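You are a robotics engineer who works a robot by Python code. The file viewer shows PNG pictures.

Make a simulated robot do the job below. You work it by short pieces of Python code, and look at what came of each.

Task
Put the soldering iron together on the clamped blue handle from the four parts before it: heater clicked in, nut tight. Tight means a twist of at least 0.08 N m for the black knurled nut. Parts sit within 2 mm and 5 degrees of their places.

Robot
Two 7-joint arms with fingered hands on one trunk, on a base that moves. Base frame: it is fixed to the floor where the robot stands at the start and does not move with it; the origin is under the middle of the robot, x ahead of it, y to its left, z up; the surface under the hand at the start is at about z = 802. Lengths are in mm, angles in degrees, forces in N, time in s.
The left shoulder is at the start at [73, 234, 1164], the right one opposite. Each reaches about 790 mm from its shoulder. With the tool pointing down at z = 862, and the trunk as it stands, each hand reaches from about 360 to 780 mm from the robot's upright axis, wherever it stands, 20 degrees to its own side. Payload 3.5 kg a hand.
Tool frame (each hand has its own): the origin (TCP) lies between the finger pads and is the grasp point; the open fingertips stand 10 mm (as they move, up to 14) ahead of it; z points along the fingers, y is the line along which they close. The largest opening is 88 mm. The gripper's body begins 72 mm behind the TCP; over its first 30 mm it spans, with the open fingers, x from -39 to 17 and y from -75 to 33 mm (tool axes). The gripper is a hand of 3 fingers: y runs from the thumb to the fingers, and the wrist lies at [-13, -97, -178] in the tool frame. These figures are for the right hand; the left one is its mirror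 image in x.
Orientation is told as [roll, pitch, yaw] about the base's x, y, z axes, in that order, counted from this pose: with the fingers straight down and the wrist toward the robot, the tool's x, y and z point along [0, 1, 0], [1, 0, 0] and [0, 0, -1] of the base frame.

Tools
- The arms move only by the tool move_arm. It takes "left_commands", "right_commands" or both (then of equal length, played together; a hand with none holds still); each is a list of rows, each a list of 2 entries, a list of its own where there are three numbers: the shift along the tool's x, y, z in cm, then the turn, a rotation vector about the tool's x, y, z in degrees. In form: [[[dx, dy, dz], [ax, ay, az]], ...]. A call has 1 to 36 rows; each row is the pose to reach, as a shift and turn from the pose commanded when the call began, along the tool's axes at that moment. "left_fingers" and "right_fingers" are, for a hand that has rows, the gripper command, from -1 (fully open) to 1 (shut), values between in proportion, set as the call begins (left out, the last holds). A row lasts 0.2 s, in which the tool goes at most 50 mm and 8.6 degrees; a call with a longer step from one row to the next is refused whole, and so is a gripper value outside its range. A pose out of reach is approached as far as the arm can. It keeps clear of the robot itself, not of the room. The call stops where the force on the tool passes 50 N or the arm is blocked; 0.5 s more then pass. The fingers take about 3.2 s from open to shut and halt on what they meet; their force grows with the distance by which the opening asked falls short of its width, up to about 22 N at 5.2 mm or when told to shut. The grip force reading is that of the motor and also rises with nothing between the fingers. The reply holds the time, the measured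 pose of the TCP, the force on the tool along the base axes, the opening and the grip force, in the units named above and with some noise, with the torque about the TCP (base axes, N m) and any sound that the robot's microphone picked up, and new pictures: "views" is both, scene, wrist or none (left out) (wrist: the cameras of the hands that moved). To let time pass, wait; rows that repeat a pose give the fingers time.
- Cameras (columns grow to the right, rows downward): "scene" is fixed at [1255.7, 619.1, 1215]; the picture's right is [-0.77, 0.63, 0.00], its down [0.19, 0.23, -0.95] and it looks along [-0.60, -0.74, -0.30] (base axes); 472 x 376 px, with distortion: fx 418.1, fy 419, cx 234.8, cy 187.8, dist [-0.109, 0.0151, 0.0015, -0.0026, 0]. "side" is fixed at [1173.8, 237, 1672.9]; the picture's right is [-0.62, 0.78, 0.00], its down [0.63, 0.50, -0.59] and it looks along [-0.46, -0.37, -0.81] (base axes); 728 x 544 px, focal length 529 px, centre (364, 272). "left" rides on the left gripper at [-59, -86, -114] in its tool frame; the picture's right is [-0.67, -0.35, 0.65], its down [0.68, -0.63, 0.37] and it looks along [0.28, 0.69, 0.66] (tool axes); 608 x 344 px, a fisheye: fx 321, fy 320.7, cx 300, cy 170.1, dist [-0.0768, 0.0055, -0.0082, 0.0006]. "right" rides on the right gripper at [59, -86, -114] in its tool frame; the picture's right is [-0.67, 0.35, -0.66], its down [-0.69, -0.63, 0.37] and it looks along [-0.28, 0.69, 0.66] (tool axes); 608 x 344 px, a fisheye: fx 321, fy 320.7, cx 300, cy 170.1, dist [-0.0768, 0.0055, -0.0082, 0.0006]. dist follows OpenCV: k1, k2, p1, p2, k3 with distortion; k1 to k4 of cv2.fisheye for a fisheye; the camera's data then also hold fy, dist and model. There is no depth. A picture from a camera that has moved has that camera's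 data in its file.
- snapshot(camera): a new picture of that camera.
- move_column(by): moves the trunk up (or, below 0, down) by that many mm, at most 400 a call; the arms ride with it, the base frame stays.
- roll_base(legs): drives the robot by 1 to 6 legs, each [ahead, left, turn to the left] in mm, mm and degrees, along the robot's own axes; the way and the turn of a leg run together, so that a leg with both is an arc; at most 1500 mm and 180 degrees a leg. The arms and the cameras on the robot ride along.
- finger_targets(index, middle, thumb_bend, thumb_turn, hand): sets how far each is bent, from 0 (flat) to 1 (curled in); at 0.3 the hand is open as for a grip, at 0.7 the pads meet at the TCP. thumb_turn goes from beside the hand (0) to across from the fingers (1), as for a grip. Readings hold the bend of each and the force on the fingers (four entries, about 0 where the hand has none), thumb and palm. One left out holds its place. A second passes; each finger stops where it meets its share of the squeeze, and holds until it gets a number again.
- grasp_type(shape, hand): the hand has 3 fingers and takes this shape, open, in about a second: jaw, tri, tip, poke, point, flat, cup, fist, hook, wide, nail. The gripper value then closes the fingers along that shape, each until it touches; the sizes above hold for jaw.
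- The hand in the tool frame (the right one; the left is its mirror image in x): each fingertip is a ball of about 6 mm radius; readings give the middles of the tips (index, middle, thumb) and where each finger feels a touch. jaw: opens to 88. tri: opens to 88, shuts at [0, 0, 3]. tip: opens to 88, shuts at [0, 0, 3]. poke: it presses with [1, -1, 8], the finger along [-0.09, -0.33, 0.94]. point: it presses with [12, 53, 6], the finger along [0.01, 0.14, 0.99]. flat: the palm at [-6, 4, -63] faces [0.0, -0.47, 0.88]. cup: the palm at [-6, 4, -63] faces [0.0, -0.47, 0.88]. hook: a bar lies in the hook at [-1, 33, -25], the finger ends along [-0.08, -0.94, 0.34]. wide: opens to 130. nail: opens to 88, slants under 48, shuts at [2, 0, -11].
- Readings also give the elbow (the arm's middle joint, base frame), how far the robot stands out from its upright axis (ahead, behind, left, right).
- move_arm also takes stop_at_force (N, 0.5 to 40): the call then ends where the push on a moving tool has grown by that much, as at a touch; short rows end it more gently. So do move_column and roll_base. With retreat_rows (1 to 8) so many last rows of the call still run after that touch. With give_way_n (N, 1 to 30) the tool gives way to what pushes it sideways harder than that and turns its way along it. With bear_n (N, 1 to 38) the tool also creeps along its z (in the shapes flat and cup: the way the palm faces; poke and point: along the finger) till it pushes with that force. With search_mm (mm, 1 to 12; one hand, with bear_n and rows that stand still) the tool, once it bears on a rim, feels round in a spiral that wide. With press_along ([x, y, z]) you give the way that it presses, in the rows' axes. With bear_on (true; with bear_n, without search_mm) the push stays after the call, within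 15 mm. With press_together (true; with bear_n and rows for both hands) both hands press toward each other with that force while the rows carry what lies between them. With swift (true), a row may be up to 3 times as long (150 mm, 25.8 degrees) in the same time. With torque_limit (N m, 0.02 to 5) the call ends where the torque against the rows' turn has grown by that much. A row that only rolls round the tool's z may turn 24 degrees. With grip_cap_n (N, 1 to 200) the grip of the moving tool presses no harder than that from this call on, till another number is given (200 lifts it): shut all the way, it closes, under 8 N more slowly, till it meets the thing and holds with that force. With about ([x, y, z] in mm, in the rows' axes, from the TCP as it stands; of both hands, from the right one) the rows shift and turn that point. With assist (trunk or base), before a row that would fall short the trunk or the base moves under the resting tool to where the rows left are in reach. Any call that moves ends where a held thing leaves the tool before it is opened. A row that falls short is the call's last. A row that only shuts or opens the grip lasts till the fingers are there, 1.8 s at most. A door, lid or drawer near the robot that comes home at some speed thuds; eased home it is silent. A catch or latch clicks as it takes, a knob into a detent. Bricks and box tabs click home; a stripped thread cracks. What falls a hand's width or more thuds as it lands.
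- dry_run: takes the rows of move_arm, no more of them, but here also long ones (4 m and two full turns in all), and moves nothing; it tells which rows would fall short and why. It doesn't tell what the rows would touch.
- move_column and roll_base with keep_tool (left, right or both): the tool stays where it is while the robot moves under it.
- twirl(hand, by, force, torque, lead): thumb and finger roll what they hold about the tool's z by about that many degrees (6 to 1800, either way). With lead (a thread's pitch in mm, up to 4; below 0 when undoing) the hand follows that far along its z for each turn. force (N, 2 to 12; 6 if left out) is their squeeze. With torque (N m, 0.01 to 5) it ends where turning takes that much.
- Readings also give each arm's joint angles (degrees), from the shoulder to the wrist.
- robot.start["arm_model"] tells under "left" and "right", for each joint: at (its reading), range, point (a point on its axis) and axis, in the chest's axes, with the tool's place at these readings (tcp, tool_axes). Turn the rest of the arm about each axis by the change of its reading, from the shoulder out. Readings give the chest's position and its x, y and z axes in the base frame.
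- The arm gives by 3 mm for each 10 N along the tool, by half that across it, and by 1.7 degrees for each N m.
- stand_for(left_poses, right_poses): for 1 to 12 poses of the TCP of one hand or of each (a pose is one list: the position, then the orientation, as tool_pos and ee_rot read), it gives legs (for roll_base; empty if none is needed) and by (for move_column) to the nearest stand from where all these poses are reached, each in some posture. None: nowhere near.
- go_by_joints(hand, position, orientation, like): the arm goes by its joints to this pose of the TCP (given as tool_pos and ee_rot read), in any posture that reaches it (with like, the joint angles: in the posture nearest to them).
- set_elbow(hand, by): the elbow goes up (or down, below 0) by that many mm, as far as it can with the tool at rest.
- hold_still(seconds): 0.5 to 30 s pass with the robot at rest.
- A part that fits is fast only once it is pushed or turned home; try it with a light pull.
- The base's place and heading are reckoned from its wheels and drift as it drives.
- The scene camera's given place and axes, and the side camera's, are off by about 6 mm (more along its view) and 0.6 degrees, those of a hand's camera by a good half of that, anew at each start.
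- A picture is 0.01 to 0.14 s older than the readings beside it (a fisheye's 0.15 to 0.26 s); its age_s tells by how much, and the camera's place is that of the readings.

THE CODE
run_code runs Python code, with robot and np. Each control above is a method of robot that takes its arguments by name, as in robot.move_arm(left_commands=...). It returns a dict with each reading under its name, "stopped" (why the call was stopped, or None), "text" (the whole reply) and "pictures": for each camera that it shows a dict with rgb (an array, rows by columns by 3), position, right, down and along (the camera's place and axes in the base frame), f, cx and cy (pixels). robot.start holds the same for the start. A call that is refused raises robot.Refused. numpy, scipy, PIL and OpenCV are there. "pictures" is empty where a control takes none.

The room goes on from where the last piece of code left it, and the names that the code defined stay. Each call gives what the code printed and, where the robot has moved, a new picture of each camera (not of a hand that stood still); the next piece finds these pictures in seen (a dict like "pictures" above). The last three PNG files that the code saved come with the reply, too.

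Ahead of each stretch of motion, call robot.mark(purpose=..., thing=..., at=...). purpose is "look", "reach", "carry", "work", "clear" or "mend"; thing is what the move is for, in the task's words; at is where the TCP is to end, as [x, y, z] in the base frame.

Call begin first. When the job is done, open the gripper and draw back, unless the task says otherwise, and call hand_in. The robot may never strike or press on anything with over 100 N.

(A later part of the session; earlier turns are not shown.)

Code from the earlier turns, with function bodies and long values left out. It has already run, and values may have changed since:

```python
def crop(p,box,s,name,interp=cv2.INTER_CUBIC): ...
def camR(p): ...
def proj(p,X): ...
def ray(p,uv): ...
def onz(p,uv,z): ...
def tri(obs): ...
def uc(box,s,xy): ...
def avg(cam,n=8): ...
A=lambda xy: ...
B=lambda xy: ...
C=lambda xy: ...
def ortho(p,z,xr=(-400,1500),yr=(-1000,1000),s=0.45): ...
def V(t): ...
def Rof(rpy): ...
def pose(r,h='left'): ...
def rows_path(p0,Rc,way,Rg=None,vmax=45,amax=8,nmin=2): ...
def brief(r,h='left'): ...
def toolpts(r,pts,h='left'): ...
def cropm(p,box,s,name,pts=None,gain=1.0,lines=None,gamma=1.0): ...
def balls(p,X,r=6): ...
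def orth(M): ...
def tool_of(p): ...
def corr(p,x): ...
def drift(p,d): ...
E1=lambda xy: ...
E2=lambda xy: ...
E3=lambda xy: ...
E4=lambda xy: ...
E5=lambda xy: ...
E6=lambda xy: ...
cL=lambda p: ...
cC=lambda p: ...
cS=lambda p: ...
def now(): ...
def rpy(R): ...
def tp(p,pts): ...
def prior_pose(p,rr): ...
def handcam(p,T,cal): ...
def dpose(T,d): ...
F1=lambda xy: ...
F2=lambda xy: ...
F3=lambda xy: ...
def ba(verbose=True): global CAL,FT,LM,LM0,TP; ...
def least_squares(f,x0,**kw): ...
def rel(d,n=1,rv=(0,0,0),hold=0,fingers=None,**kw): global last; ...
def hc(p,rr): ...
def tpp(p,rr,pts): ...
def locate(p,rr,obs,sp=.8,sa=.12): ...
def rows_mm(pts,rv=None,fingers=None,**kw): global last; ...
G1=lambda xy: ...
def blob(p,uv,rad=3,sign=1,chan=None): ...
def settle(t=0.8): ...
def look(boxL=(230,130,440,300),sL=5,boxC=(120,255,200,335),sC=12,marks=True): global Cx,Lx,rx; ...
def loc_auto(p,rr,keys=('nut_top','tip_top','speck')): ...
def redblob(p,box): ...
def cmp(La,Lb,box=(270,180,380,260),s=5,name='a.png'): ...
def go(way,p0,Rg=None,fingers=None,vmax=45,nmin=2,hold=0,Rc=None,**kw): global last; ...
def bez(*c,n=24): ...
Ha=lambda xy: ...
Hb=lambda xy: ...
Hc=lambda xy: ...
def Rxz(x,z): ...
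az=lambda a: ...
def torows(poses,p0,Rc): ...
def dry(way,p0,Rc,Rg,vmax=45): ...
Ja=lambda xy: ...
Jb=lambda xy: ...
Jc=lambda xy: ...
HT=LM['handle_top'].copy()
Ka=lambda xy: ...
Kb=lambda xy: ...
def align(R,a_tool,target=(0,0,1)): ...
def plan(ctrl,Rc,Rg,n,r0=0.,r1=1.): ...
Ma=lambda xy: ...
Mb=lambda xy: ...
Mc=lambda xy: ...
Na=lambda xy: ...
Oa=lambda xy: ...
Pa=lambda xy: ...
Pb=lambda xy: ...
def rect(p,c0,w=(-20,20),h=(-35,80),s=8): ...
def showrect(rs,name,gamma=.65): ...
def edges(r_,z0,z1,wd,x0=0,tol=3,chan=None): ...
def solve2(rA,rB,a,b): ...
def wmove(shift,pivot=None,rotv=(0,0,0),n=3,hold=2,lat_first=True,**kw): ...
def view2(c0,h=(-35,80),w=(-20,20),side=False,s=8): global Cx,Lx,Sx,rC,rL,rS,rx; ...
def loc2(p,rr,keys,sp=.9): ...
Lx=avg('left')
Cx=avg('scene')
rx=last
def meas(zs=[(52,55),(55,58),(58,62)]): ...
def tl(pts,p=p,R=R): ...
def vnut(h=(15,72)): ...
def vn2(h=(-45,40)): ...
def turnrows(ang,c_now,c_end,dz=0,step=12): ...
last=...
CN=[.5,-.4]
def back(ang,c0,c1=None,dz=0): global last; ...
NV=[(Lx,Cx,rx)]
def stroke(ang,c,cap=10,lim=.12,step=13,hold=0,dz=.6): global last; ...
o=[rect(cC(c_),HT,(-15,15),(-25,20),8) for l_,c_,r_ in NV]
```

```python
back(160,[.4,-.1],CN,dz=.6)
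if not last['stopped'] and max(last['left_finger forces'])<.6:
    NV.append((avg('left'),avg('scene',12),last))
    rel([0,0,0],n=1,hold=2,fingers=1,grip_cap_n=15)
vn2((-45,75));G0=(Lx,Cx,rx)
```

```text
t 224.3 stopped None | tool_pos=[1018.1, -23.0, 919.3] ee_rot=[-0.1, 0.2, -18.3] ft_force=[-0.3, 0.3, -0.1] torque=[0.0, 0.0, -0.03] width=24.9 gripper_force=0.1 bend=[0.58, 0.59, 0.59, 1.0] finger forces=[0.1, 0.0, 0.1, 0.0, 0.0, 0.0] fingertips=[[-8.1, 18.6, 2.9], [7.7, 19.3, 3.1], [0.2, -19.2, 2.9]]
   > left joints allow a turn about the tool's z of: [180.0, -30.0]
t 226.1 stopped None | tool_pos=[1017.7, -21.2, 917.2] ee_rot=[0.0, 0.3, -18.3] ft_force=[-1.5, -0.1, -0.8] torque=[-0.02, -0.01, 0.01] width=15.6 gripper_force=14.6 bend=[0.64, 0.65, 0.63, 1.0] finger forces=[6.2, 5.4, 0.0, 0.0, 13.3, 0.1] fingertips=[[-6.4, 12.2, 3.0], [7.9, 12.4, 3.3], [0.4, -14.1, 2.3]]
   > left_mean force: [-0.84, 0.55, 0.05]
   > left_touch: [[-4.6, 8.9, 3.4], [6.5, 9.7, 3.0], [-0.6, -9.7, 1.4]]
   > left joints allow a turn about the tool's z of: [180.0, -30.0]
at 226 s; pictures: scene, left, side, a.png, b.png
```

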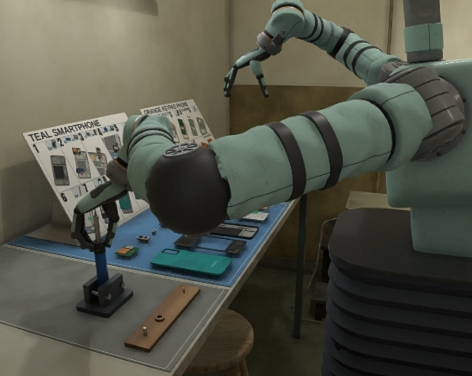

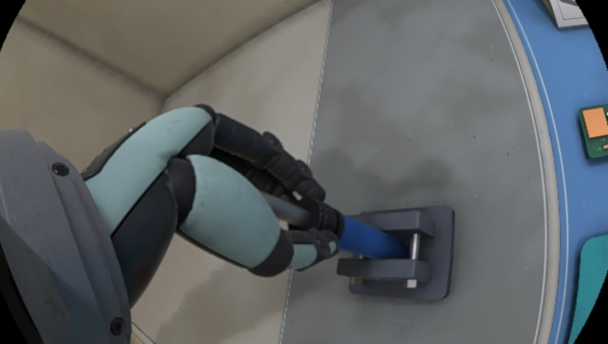

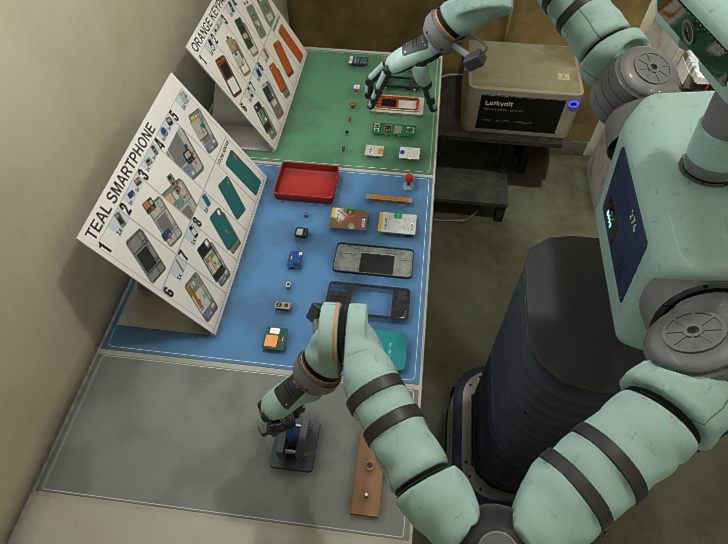

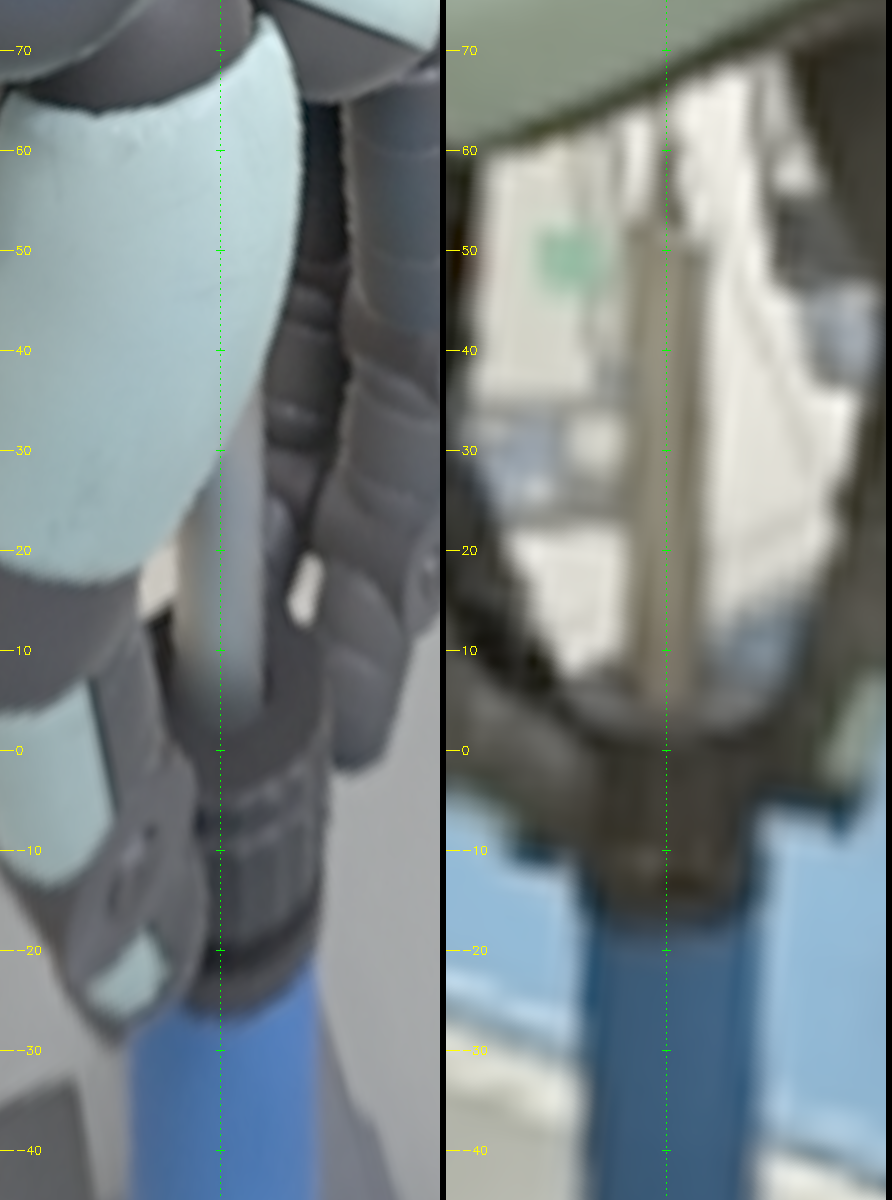

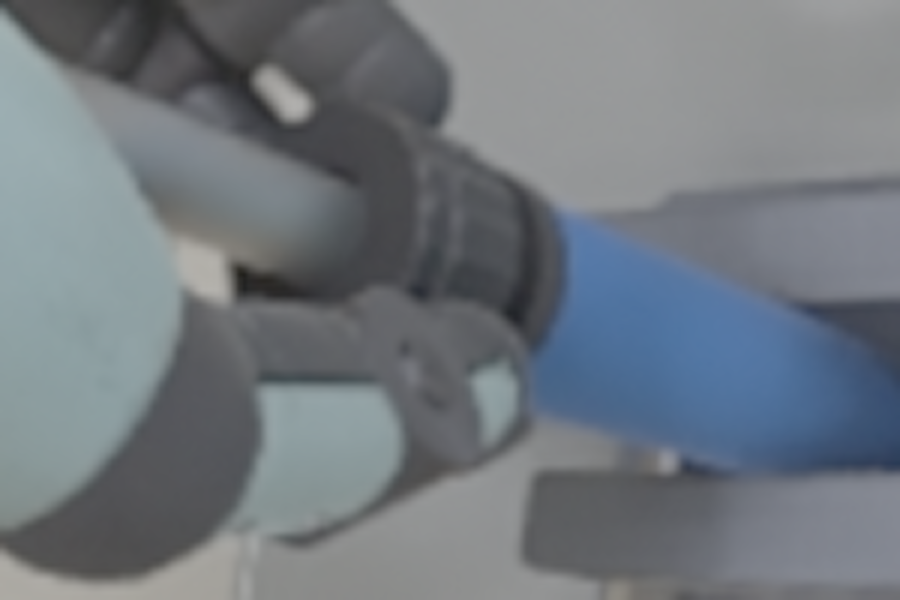

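```python
rows=turnrows(90,CN,CN,dz=.25,step=6)
last=robot.move_arm(left_commands=rows,torque_limit=.125);brief(last)
vn2((-45,75))
```

```text
t 229.6 stopped None | tool_pos=[1017.2, -21.7, 917.5] ee_rot=[-0.4, -0.2, -108.3] ft_force=[-1.2, 1.7, 0.2] torque=[0.02, -0.01, 0.0] width=15.6 gripper_force=15.0 bend=[0.65, 0.65, 0.63, 1.0] finger forces=[6.3, 6.4, 0.1, 0.1, 13.6, 0.0] fingertips=[[-6.4, 12.2, 3.0], [7.5, 11.9, 2.1], [0.9, -13.6, 2.0]]
   > left_touch: [[-4.9, 8.6, 3.1], [6.6, 8.9, 2.4], [1.1, -10.2, 1.6]]
   > left joints allow a turn about the tool's z of: [90.0, -120.0]
at 230 s; pictures: scene, left, side, a.png, b.png
```

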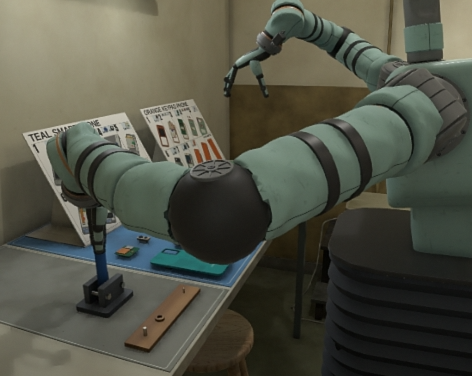

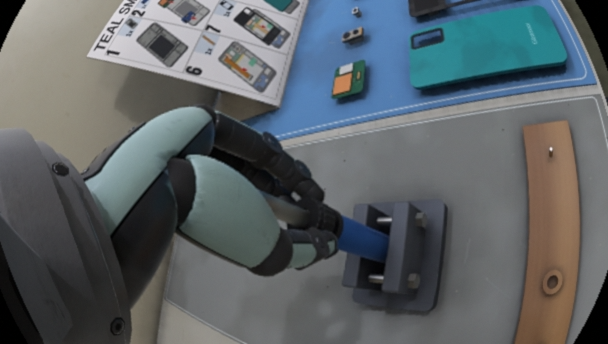

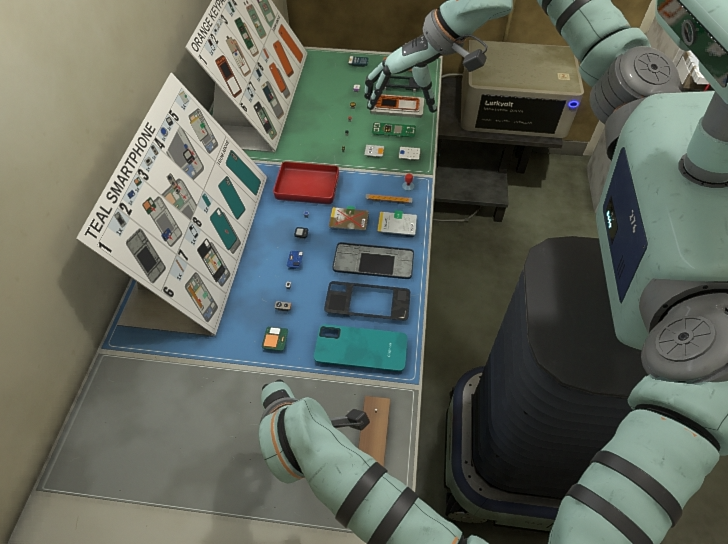

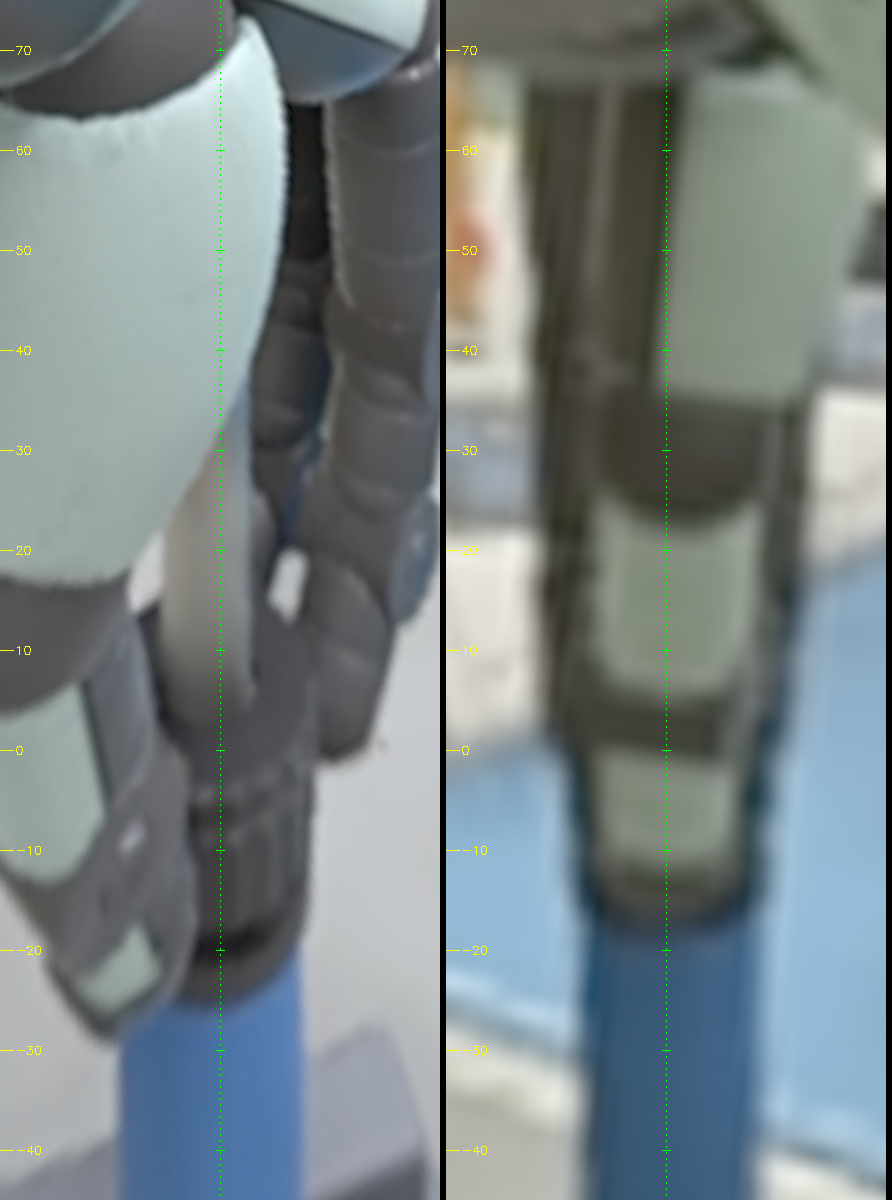

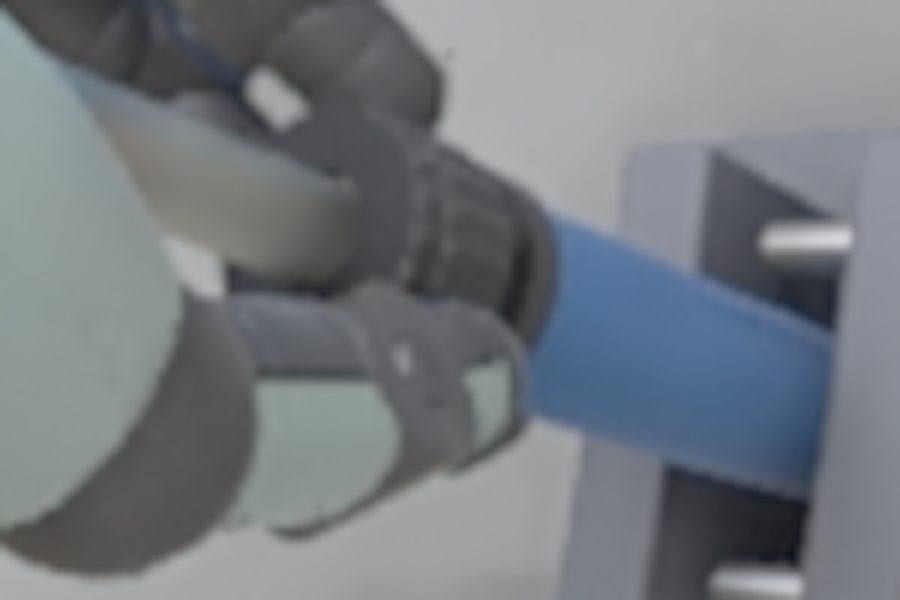

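```python
rows=turnrows(72,CN,CN,dz=.25,step=7)
last=robot.move_arm(left_commands=rows,torque_limit=.12);brief(last)
vn2((-45,75))
```

```text
t 232.3 stopped None | tool_pos=[1018.2, -21.2, 918.3] ee_rot=[-0.1, -0.4, 179.9] ft_force=[1.9, 0.3, 0.1] torque=[0.01, -0.03, 0.04] width=15.7 gripper_force=14.9 bend=[0.65, 0.65, 0.63, 1.0] finger forces=[6.0, 6.7, 0.0, 0.1, 13.6, 0.0] fingertips=[[-6.4, 12.2, 3.0], [7.4, 13.7, 1.7], [0.9, -13.6, 2.0]]
   > left_touch: [[-4.8, 8.7, 2.6], [6.9, 8.2, 2.4], [0.6, -10.3, 2.4]]
   > left joints allow a turn about the tool's z of: [20.0, -190.0]
at 232 s; pictures: scene, left, side, a.png, b.png
```

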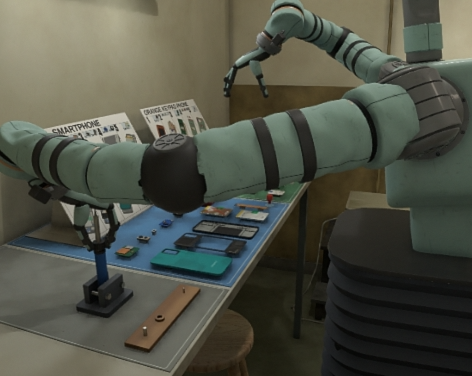

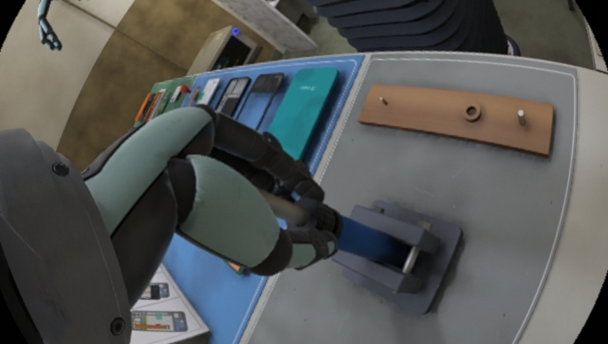

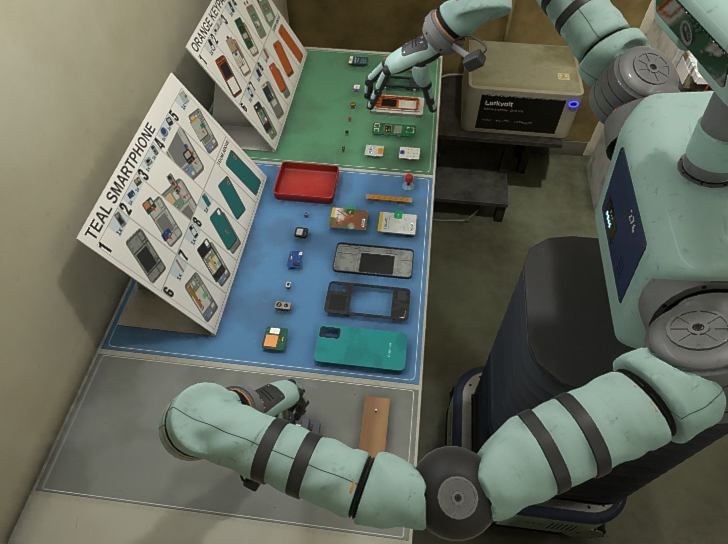

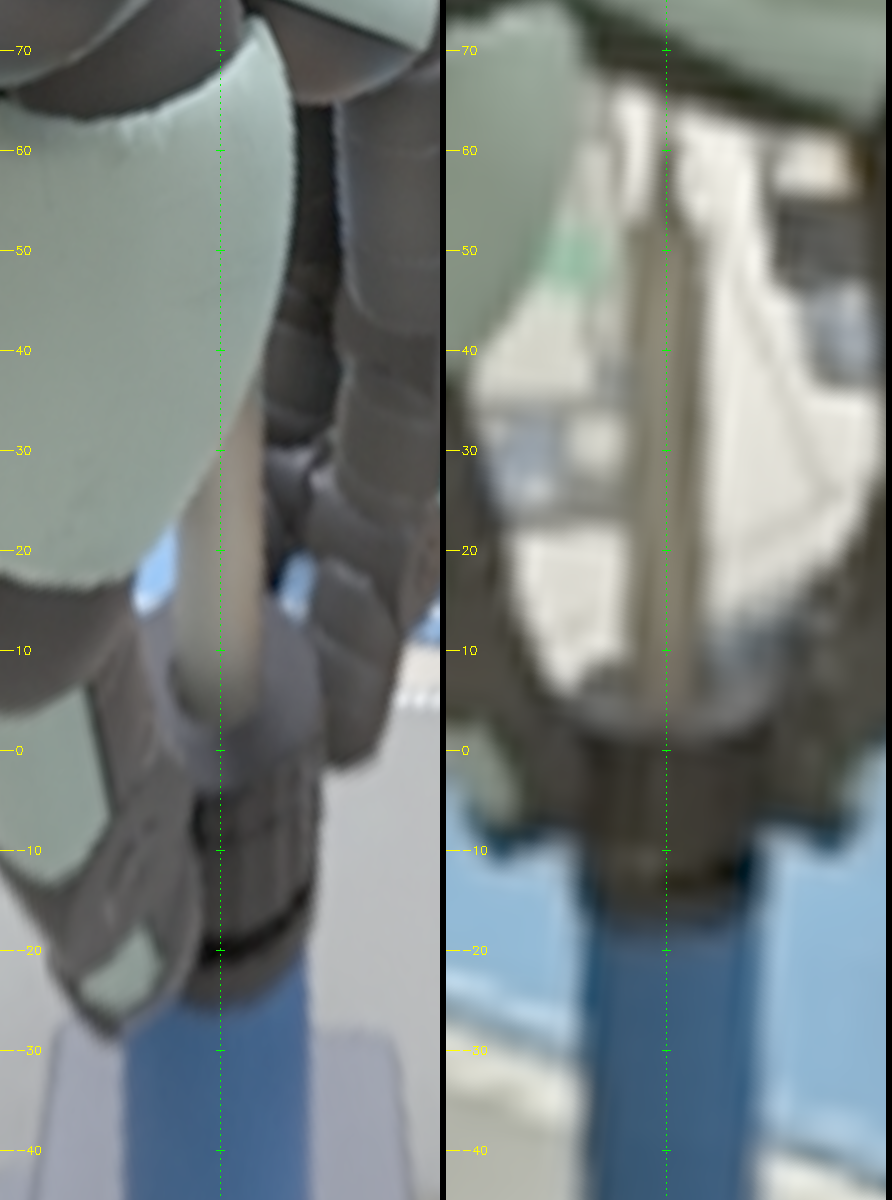

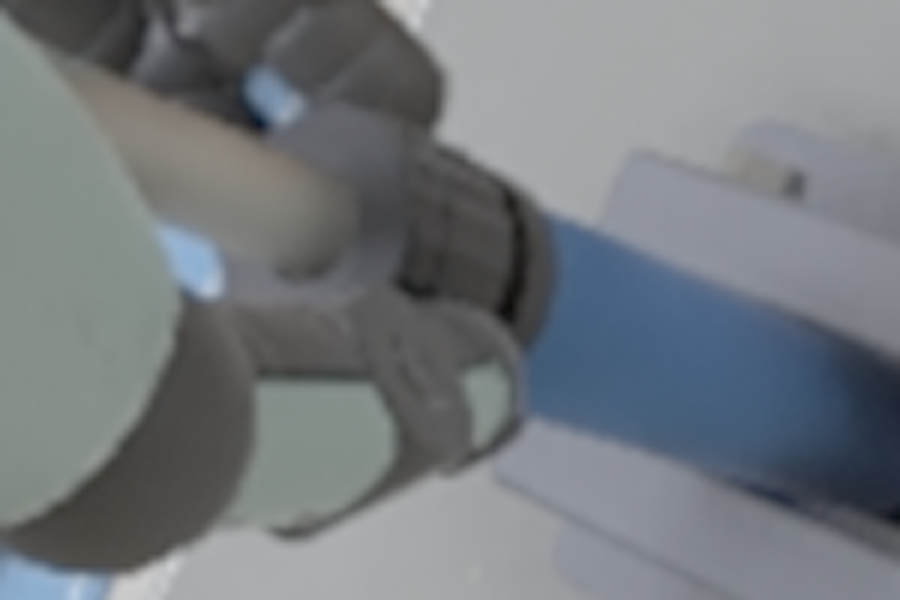

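```python
def cycle(ang=160,c0=CN,dz=-.4,lim=.125):
    global last,G0
    back(ang,c0,CN,dz=dz)
    if last['stopped'] or max(last['left_finger forces'])>.6: return
    NV.append((avg('left'),avg('scene',12),last))
    rel([0,0,0],n=1,hold=2,fingers=1,grip_cap_n=15);G0=(avg('left'),avg('scene',12),last)
    if last['stopped'] or last['left_finger forces'][5]>.5 or np.linalg.norm(last['left_ft_force'])>7: return
    last=robot.move_arm(left_commands=turnrows(160,CN,CN,dz=.4,step=7),torque_limit=lim);brief(last)
cycle(162,[.4,-.2])
vn2((-45,75))
```

```text
t 235.4 stopped None | tool_pos=[1017.6, -22.7, 918.0] ee_rot=[-0.3, 0.0, -18.3] ft_force=[0.3, 0.6, 0.6] torque=[-0.01, -0.05, 0.01] width=26.4 gripper_force=0.2 bend=[0.59, 0.59, 0.59, 1.0] finger forces=[0.1, 0.0, 0.0, 0.1, 0.1, 0.0] fingertips=[[-6.6, 17.5, 2.6], [7.5, 19.1, 3.5], [0.0, -19.4, 2.1]]
   > left joints allow a turn about the tool's z of: [180.0, -30.0]
t 237.1 stopped None | tool_pos=[1016.3, -22.6, 918.7] ee_rot=[0.0, -0.1, -18.5] ft_force=[-2.3, -1.8, -0.4] torque=[0.01, 0.01, 0.03] width=15.8 gripper_force=15.1 bend=[0.65, 0.64, 0.62, 1.0] finger forces=[5.6, 6.8, 0.0, 0.1, 13.4, 0.0] fingertips=[[-7.2, 11.9, 2.4], [8.8, 13.3, 3.0], [0.4, -13.6, 2.2]]
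   > left_mean force: [-0.88, -0.29, 0.26]
   > left_touch: [[-4.9, 10.1, 3.3], [5.0, 9.7, 3.8], [1.0, -10.6, 1.9]]
   > left joints allow a turn about the tool's z of: [180.0, -30.0]
t 242.3 stopped None | tool_pos=[1018.0, -20.0, 917.3] ee_rot=[-0.3, -0.2, -178.3] ft_force=[0.7, 1.7, 0.6] torque=[-0.01, -0.02, 0.07] width=16.2 gripper_force=15.0 bend=[0.66, 0.64, 0.62, 1.0] finger forces=[5.2, 7.9, 0.1, 0.0, 14.4, 0.1] fingertips=[[-7.7, 12.2, 2.2], [8.1, 14.5, 2.4], [1.6, -13.6, 1.8]]
   > left_touch: [[-5.4, 8.6, 2.6], [7.1, 10.6, 3.4], [0.8, -10.5, 1.6]]
   > left joints allow a turn about the tool's z of: [20.0, -190.0]
at 242 s; pictures: scene, side, a.png, b.png
```

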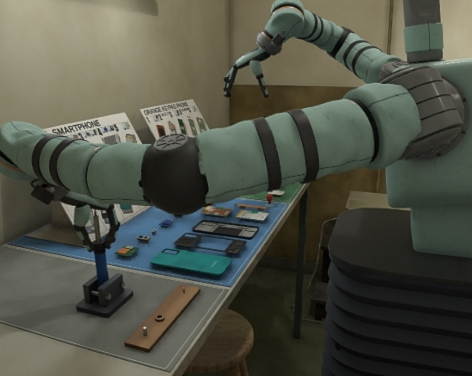

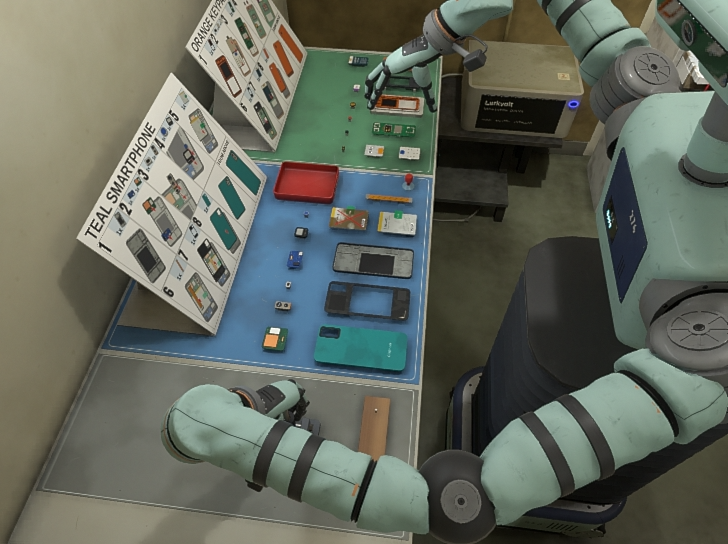

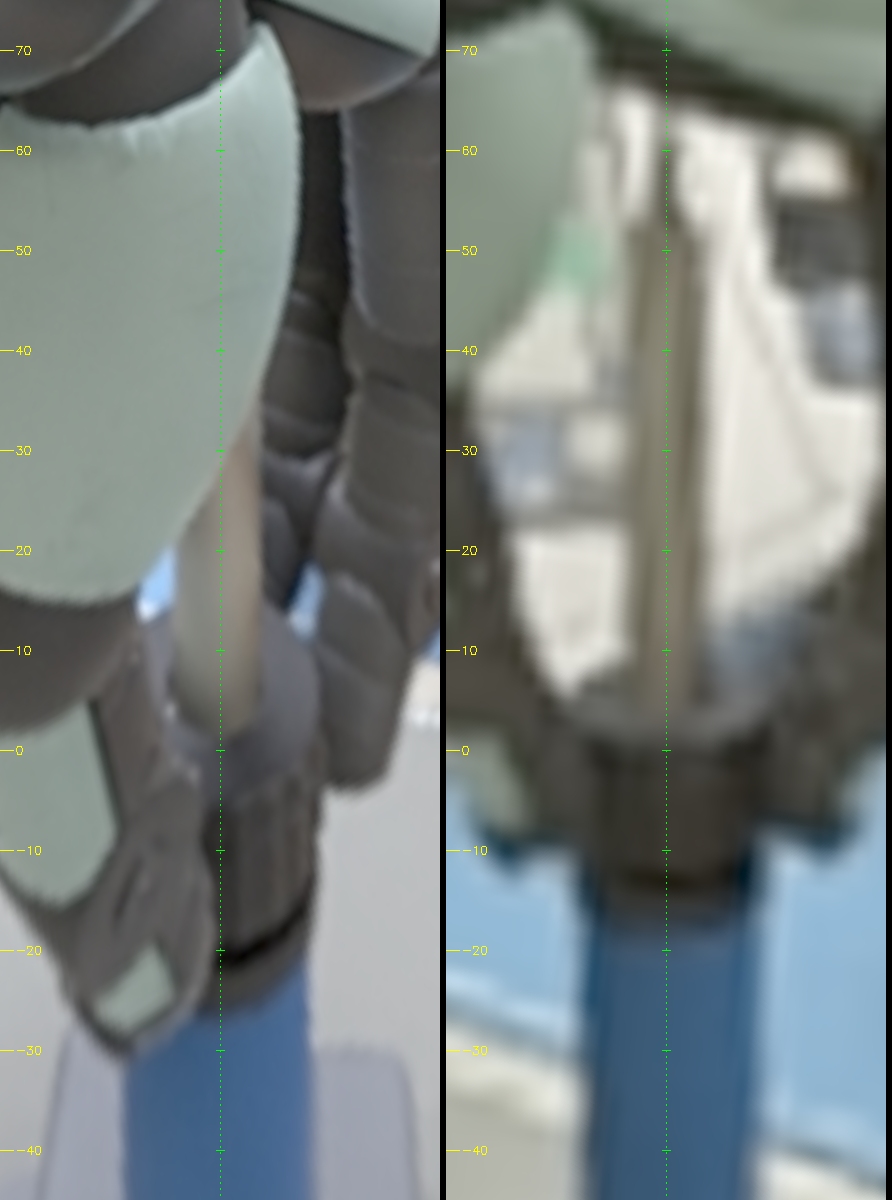

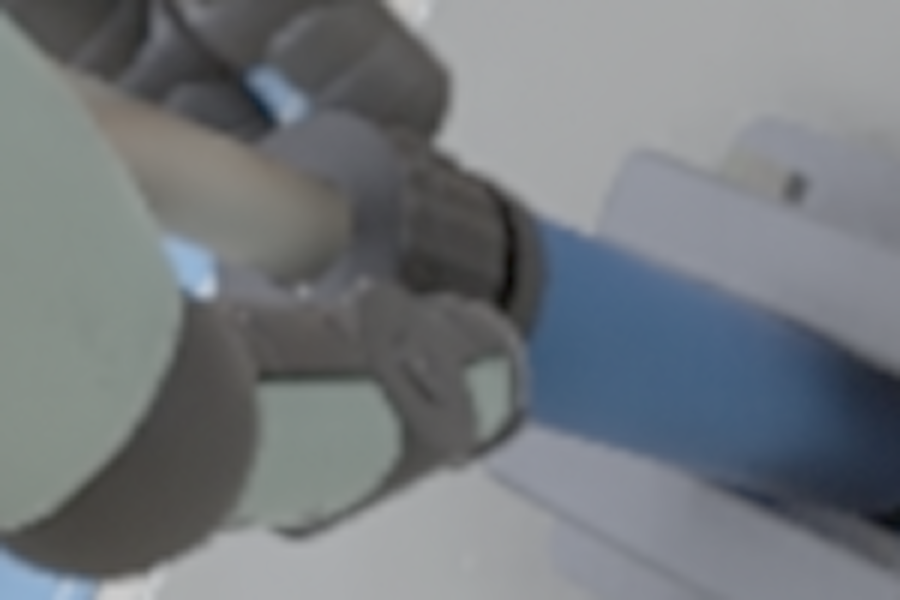

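```python
rows=turnrows(15,CN,CN,step=3.5);rows+=[rows[-1]]
d=robot.dry_run(left_commands=rows)['text'];print(d)
if d.startswith('every row'):
    last=robot.move_arm(left_commands=rows,torque_limit=.08);brief(last)
    vn2((-45,75))
```

```text
every row is in reach
left fingertips at the last pose, as now bent (base frame): [[1007.0, -12.0, 916.0], [1002.0, -26.0, 915.0], [1031.0, -25.0, 916.0]]
t 243.7 stopped None | tool_pos=[1018.4, -20.3, 917.4] ee_rot=[-0.1, -0.4, 167.0] ft_force=[2.1, 1.0, 0.8] torque=[0.02, 0.05, 0.03] width=15.4 gripper_force=15.0 bend=[0.66, 0.63, 0.62, 1.0] finger forces=[4.6, 8.8, 0.0, 0.1, 14.8, 0.0] fingertips=[[-8.6, 10.6, 2.4], [7.2, 14.0, 2.7], [1.6, -13.6, 1.8]]
   > left_touch: [[-4.7, 8.5, 3.3], [6.0, 10.7, 2.7], [0.4, -9.3, 2.7]]
   > left joints allow a turn about the tool's z of: [0.0, -200.0]
at 244 s; pictures: scene, left, side, a.png, b.png
```

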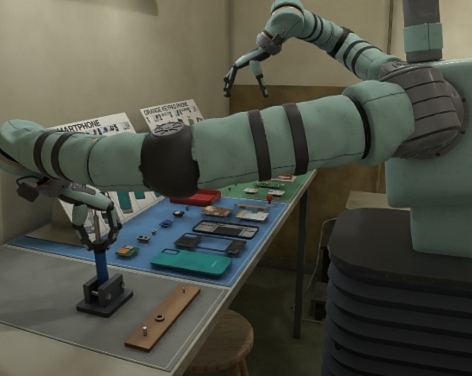

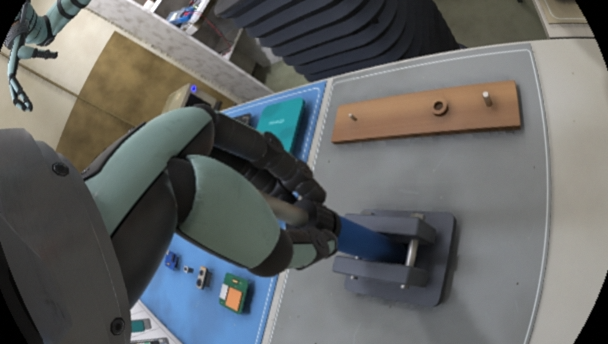

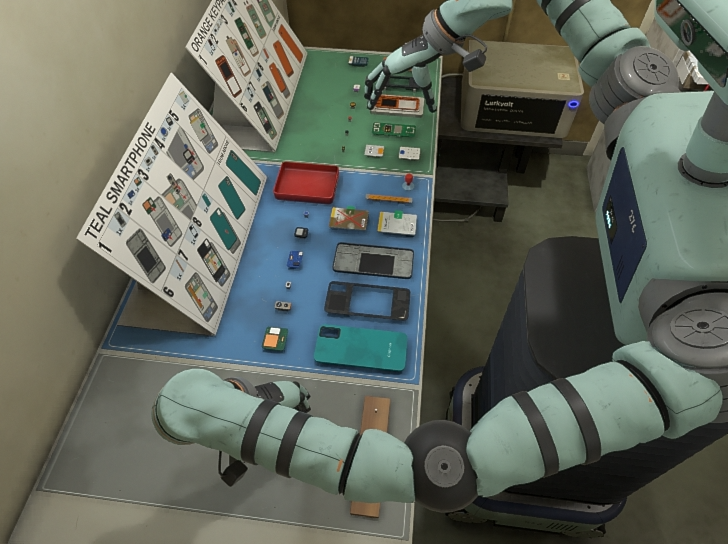

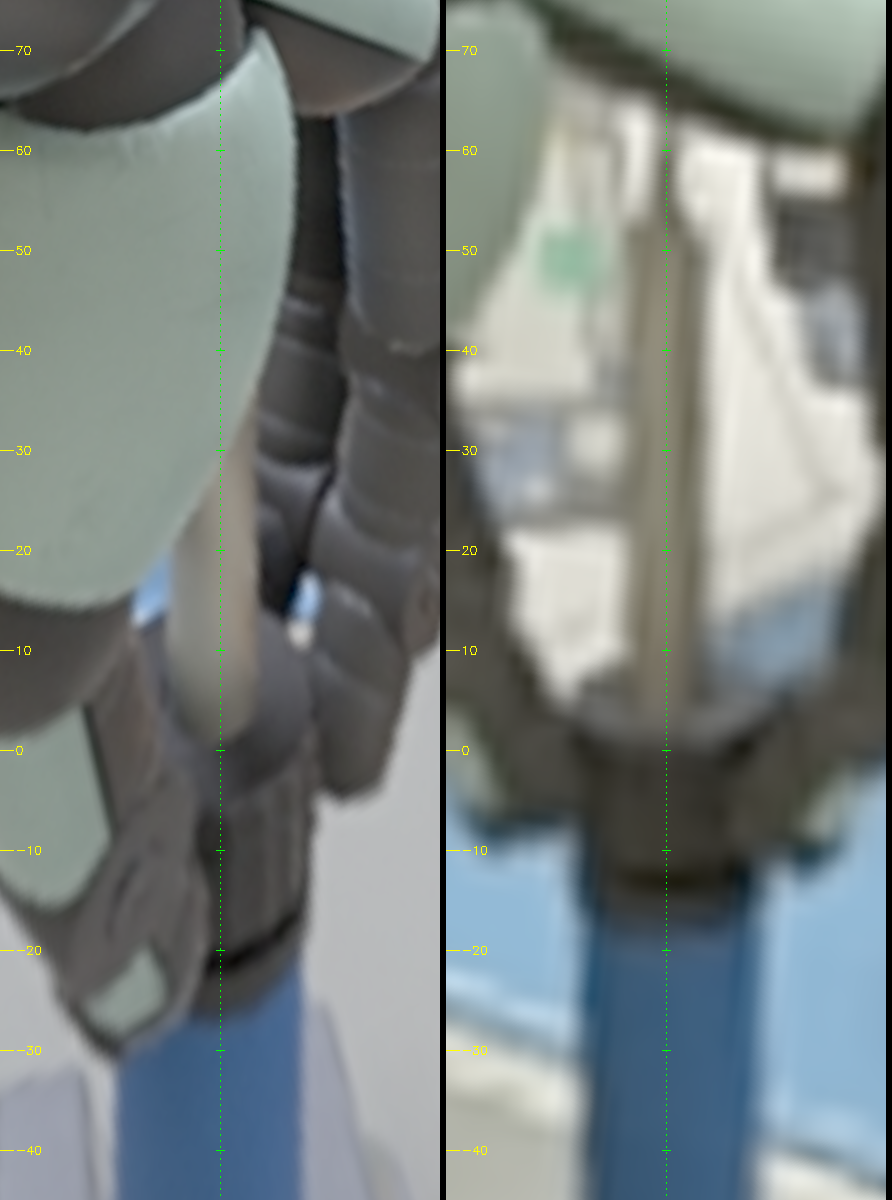

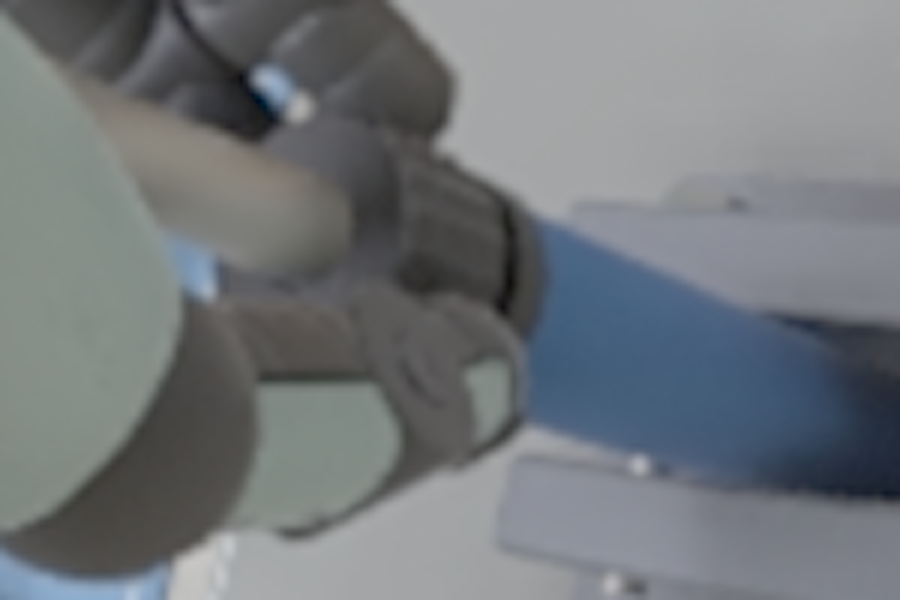

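```python
back(150,[.7,-.3],CN,dz=-.5)
if not last['stopped'] and max(last['left_finger forces'])<.6:
    NV.append((avg('left'),avg('scene',12),last))
    rel([0,0,0],n=1,hold=2,fingers=1,grip_cap_n=16);G0=(avg('left'),avg('scene',12),last)
    if not(last['stopped'] or last['left_finger forces'][5]>.5 or np.linalg.norm(last['left_ft_force'])>7):
        last=robot.move_arm(left_commands=turnrows(80,CN,CN,dz=.2,step=4.5),torque_limit=.125);brief(last)
vn2((-45,75))
cropm(hc(G0[0],G0[2]),(250,180,400,280),6,'c.png',gamma=.5)
```

```text
t 246.8 stopped None | tool_pos=[1017.1, -22.9, 918.7] ee_rot=[-0.1, -0.1, -43.2] ft_force=[0.1, 0.5, 0.0] torque=[0.0, 0.04, 0.0] width=25.9 gripper_force=0.0 bend=[0.59, 0.58, 0.58, 1.0] finger forces=[0.1, 0.0, 0.0, 0.0, 0.0, 0.0] fingertips=[[-7.7, 18.5, 2.5], [6.7, 19.7, 2.9], [-0.3, -18.6, 1.9]]
   > left joints allow a turn about the tool's z of: [150.0, -50.0]
t 248.7 stopped None | tool_pos=[1017.0, -23.2, 918.6] ee_rot=[0.0, -0.1, -43.3] ft_force=[0.7, -0.7, -0.2] torque=[-0.05, 0.0, 0.02] width=12.3 gripper_force=16.1 bend=[0.65, 0.64, 0.62, 1.0] finger forces=[7.0, 8.9, 0.0, 0.0, 13.3, 0.0] fingertips=[[-8.2, 10.3, 4.0], [8.0, 12.3, 4.6], [-1.6, -14.9, 1.5]]
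   > left_mean force: [0.36, -1.01, 0.09]
   > left_touch: [[-5.3, 9.6, 4.0], [5.3, 9.1, 4.3], [-0.5, -10.4, 1.8]]
   > left joints allow a turn about the tool's z of: [150.0, -50.0]
t 252.8 stopped stopped in row 15 (left hand): the torque grew by the amount asked; the commanded pose is now the measured one | tool_pos=[1017.1, -22.6, 918.2] ee_rot=[-0.2, 0.0, -101.2] ft_force=[0.6, -0.8, -0.3] torque=[0.0, -0.01, 0.11] width=12.4 gripper_force=15.6 bend=[0.64, 0.66, 0.62, 1.0] finger forces=[7.7, 11.6, 0.1, 0.1, 14.7, 0.0] fingertips=[[-7.2, 11.9, 3.9], [8.1, 11.1, 3.1], [-1.6, -14.9, 1.5]]
   > left_touch: [[-6.6, 9.6, 3.6], [5.9, 7.7, 4.8], [-0.9, -11.0, 2.3]]
   > left joints allow a turn about the tool's z of: [100.0, -110.0]
   > stopped in row 15 (left hand): the torque grew by the amount asked; the commanded pose is now the measured one
at 253 s; pictures: scene, left, side, a.png, b.png, c.png
```

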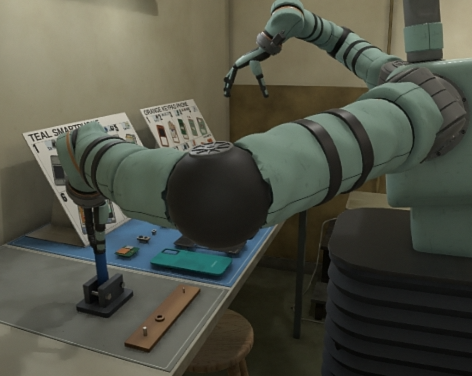

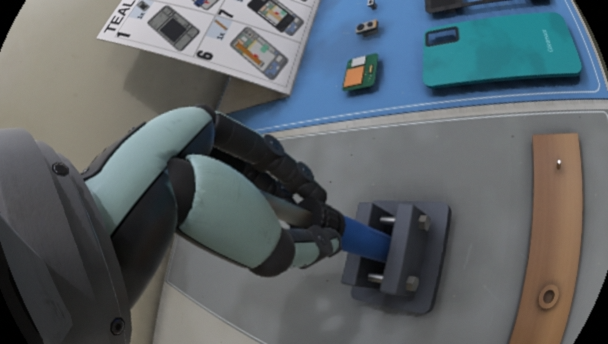

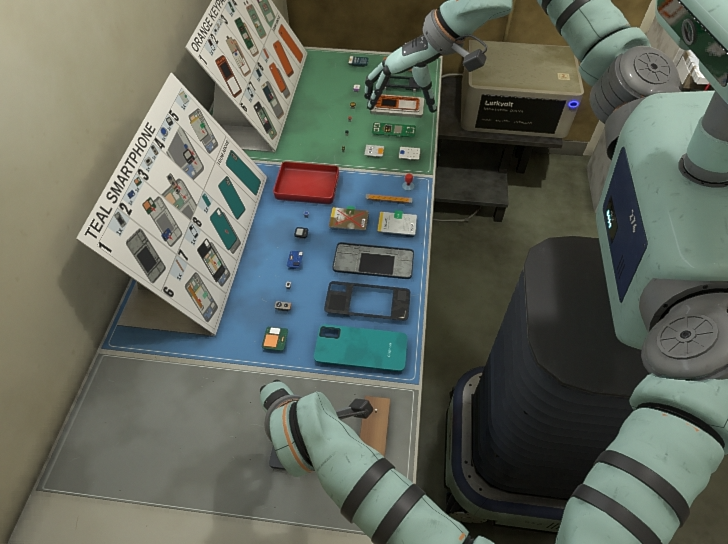

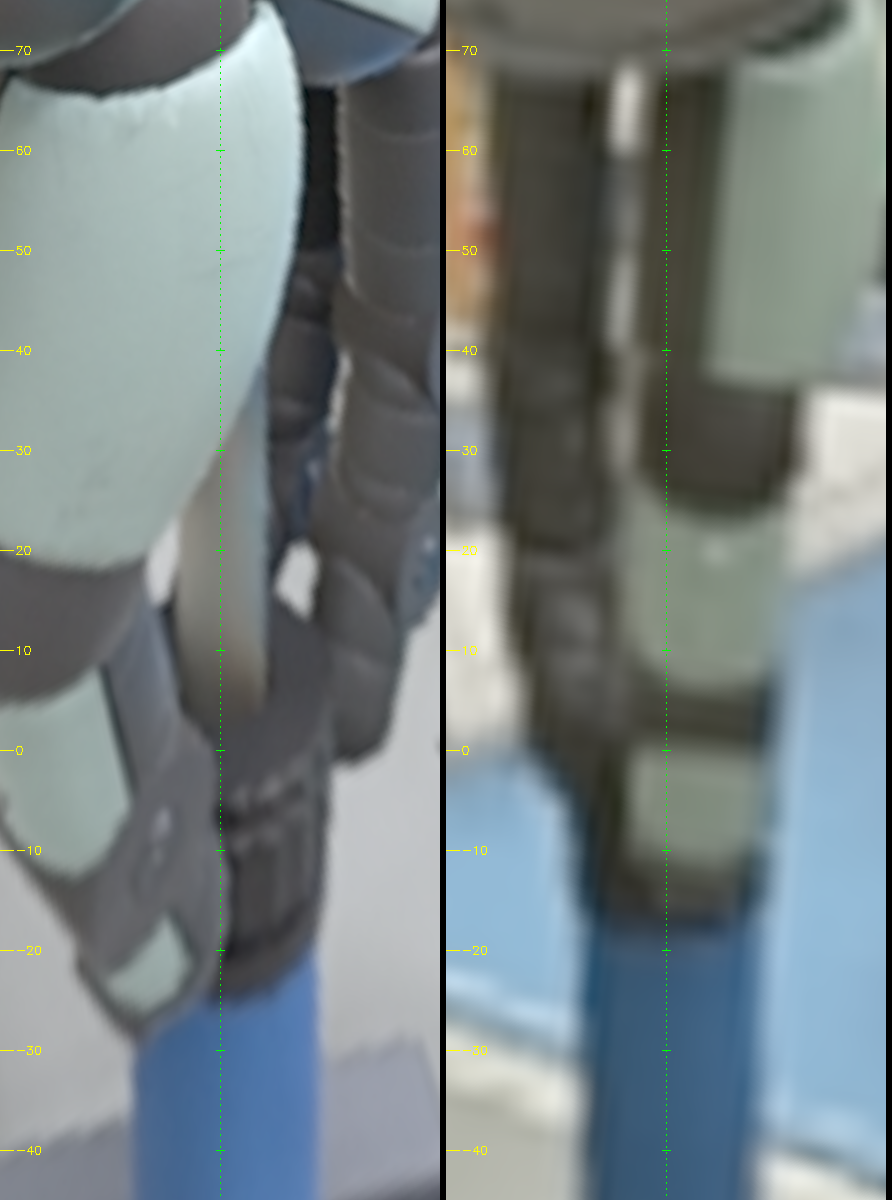

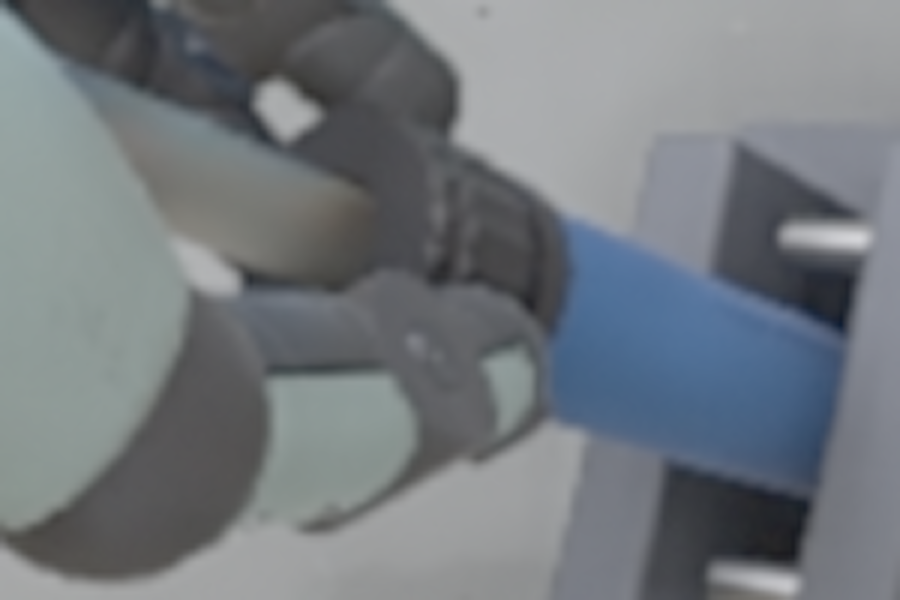

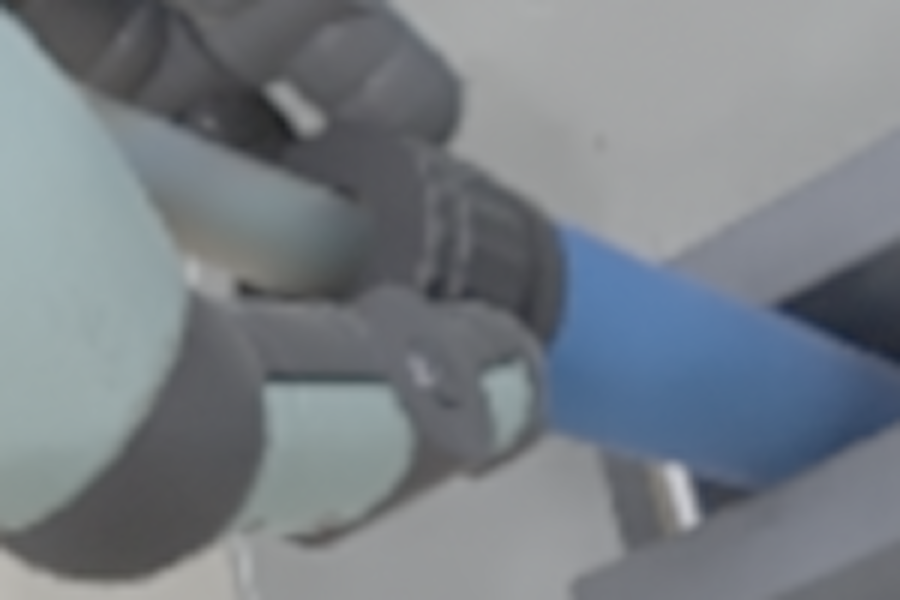

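```python
last=robot.move_arm(left_commands=turnrows(12,CN,CN,step=2.5),torque_limit=.045);brief(last)
tq=[last['left_torque'][2]]
for i in range(2):
    last=robot.hold_still(seconds=.5);tq.append(last['left_torque'][2])
brief(last);print(tq)
vn2((-45,75))
```

```text
t 254.6 stopped stopped in row 6 (left hand): the torque grew by the amount asked; the commanded pose is now the measured one | tool_pos=[1017.9, -21.8, 918.2] ee_rot=[-0.4, 0.0, -111.6] ft_force=[-0.4, 0.4, 0.4] torque=[0.0, -0.01, 0.19] width=12.7 gripper_force=15.6 bend=[0.64, 0.66, 0.62, 1.0] finger forces=[8.1, 10.8, 0.0, 0.1, 16.4, 0.0] fingertips=[[-7.2, 11.9, 3.9], [8.1, 11.1, 3.1], [-0.1, -14.7, 1.6]]
   > left_touch: [[-5.6, 8.6, 3.3], [6.0, 8.5, 4.2], [-0.3, -10.0, 2.0]]
   > left joints allow a turn about the tool's z of: [90.0, -120.0]
   > stopped in row 6 (left hand): the torque grew by the amount asked; the commanded pose is now the measured one
t 255.6 stopped None | tool_pos=[1018.3, -22.1, 918.2] ee_rot=[-0.4, 0.0, -111.5] ft_force=[0.2, -0.1, 0.0] torque=[0.0, 0.04, 0.25] width=12.5 gripper_force=16.5 bend=[0.64, 0.66, 0.62, 1.0] finger forces=[8.8, 13.5, 0.0, 0.0, 17.1, 0.0] fingertips=[[-7.2, 11.9, 3.9], [7.3, 11.5, 3.2], [-0.1, -14.7, 1.6]]
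   > left_mean force: [0.15, -0.26, -0.03]
   > left_touch: [[-5.3, 8.9, 4.3], [4.9, 7.9, 3.9], [0.5, -11.4, 2.4]]
[0.19, 0.17, 0.25]
at 256 s; pictures: scene, left, side, a.png, b.png
```

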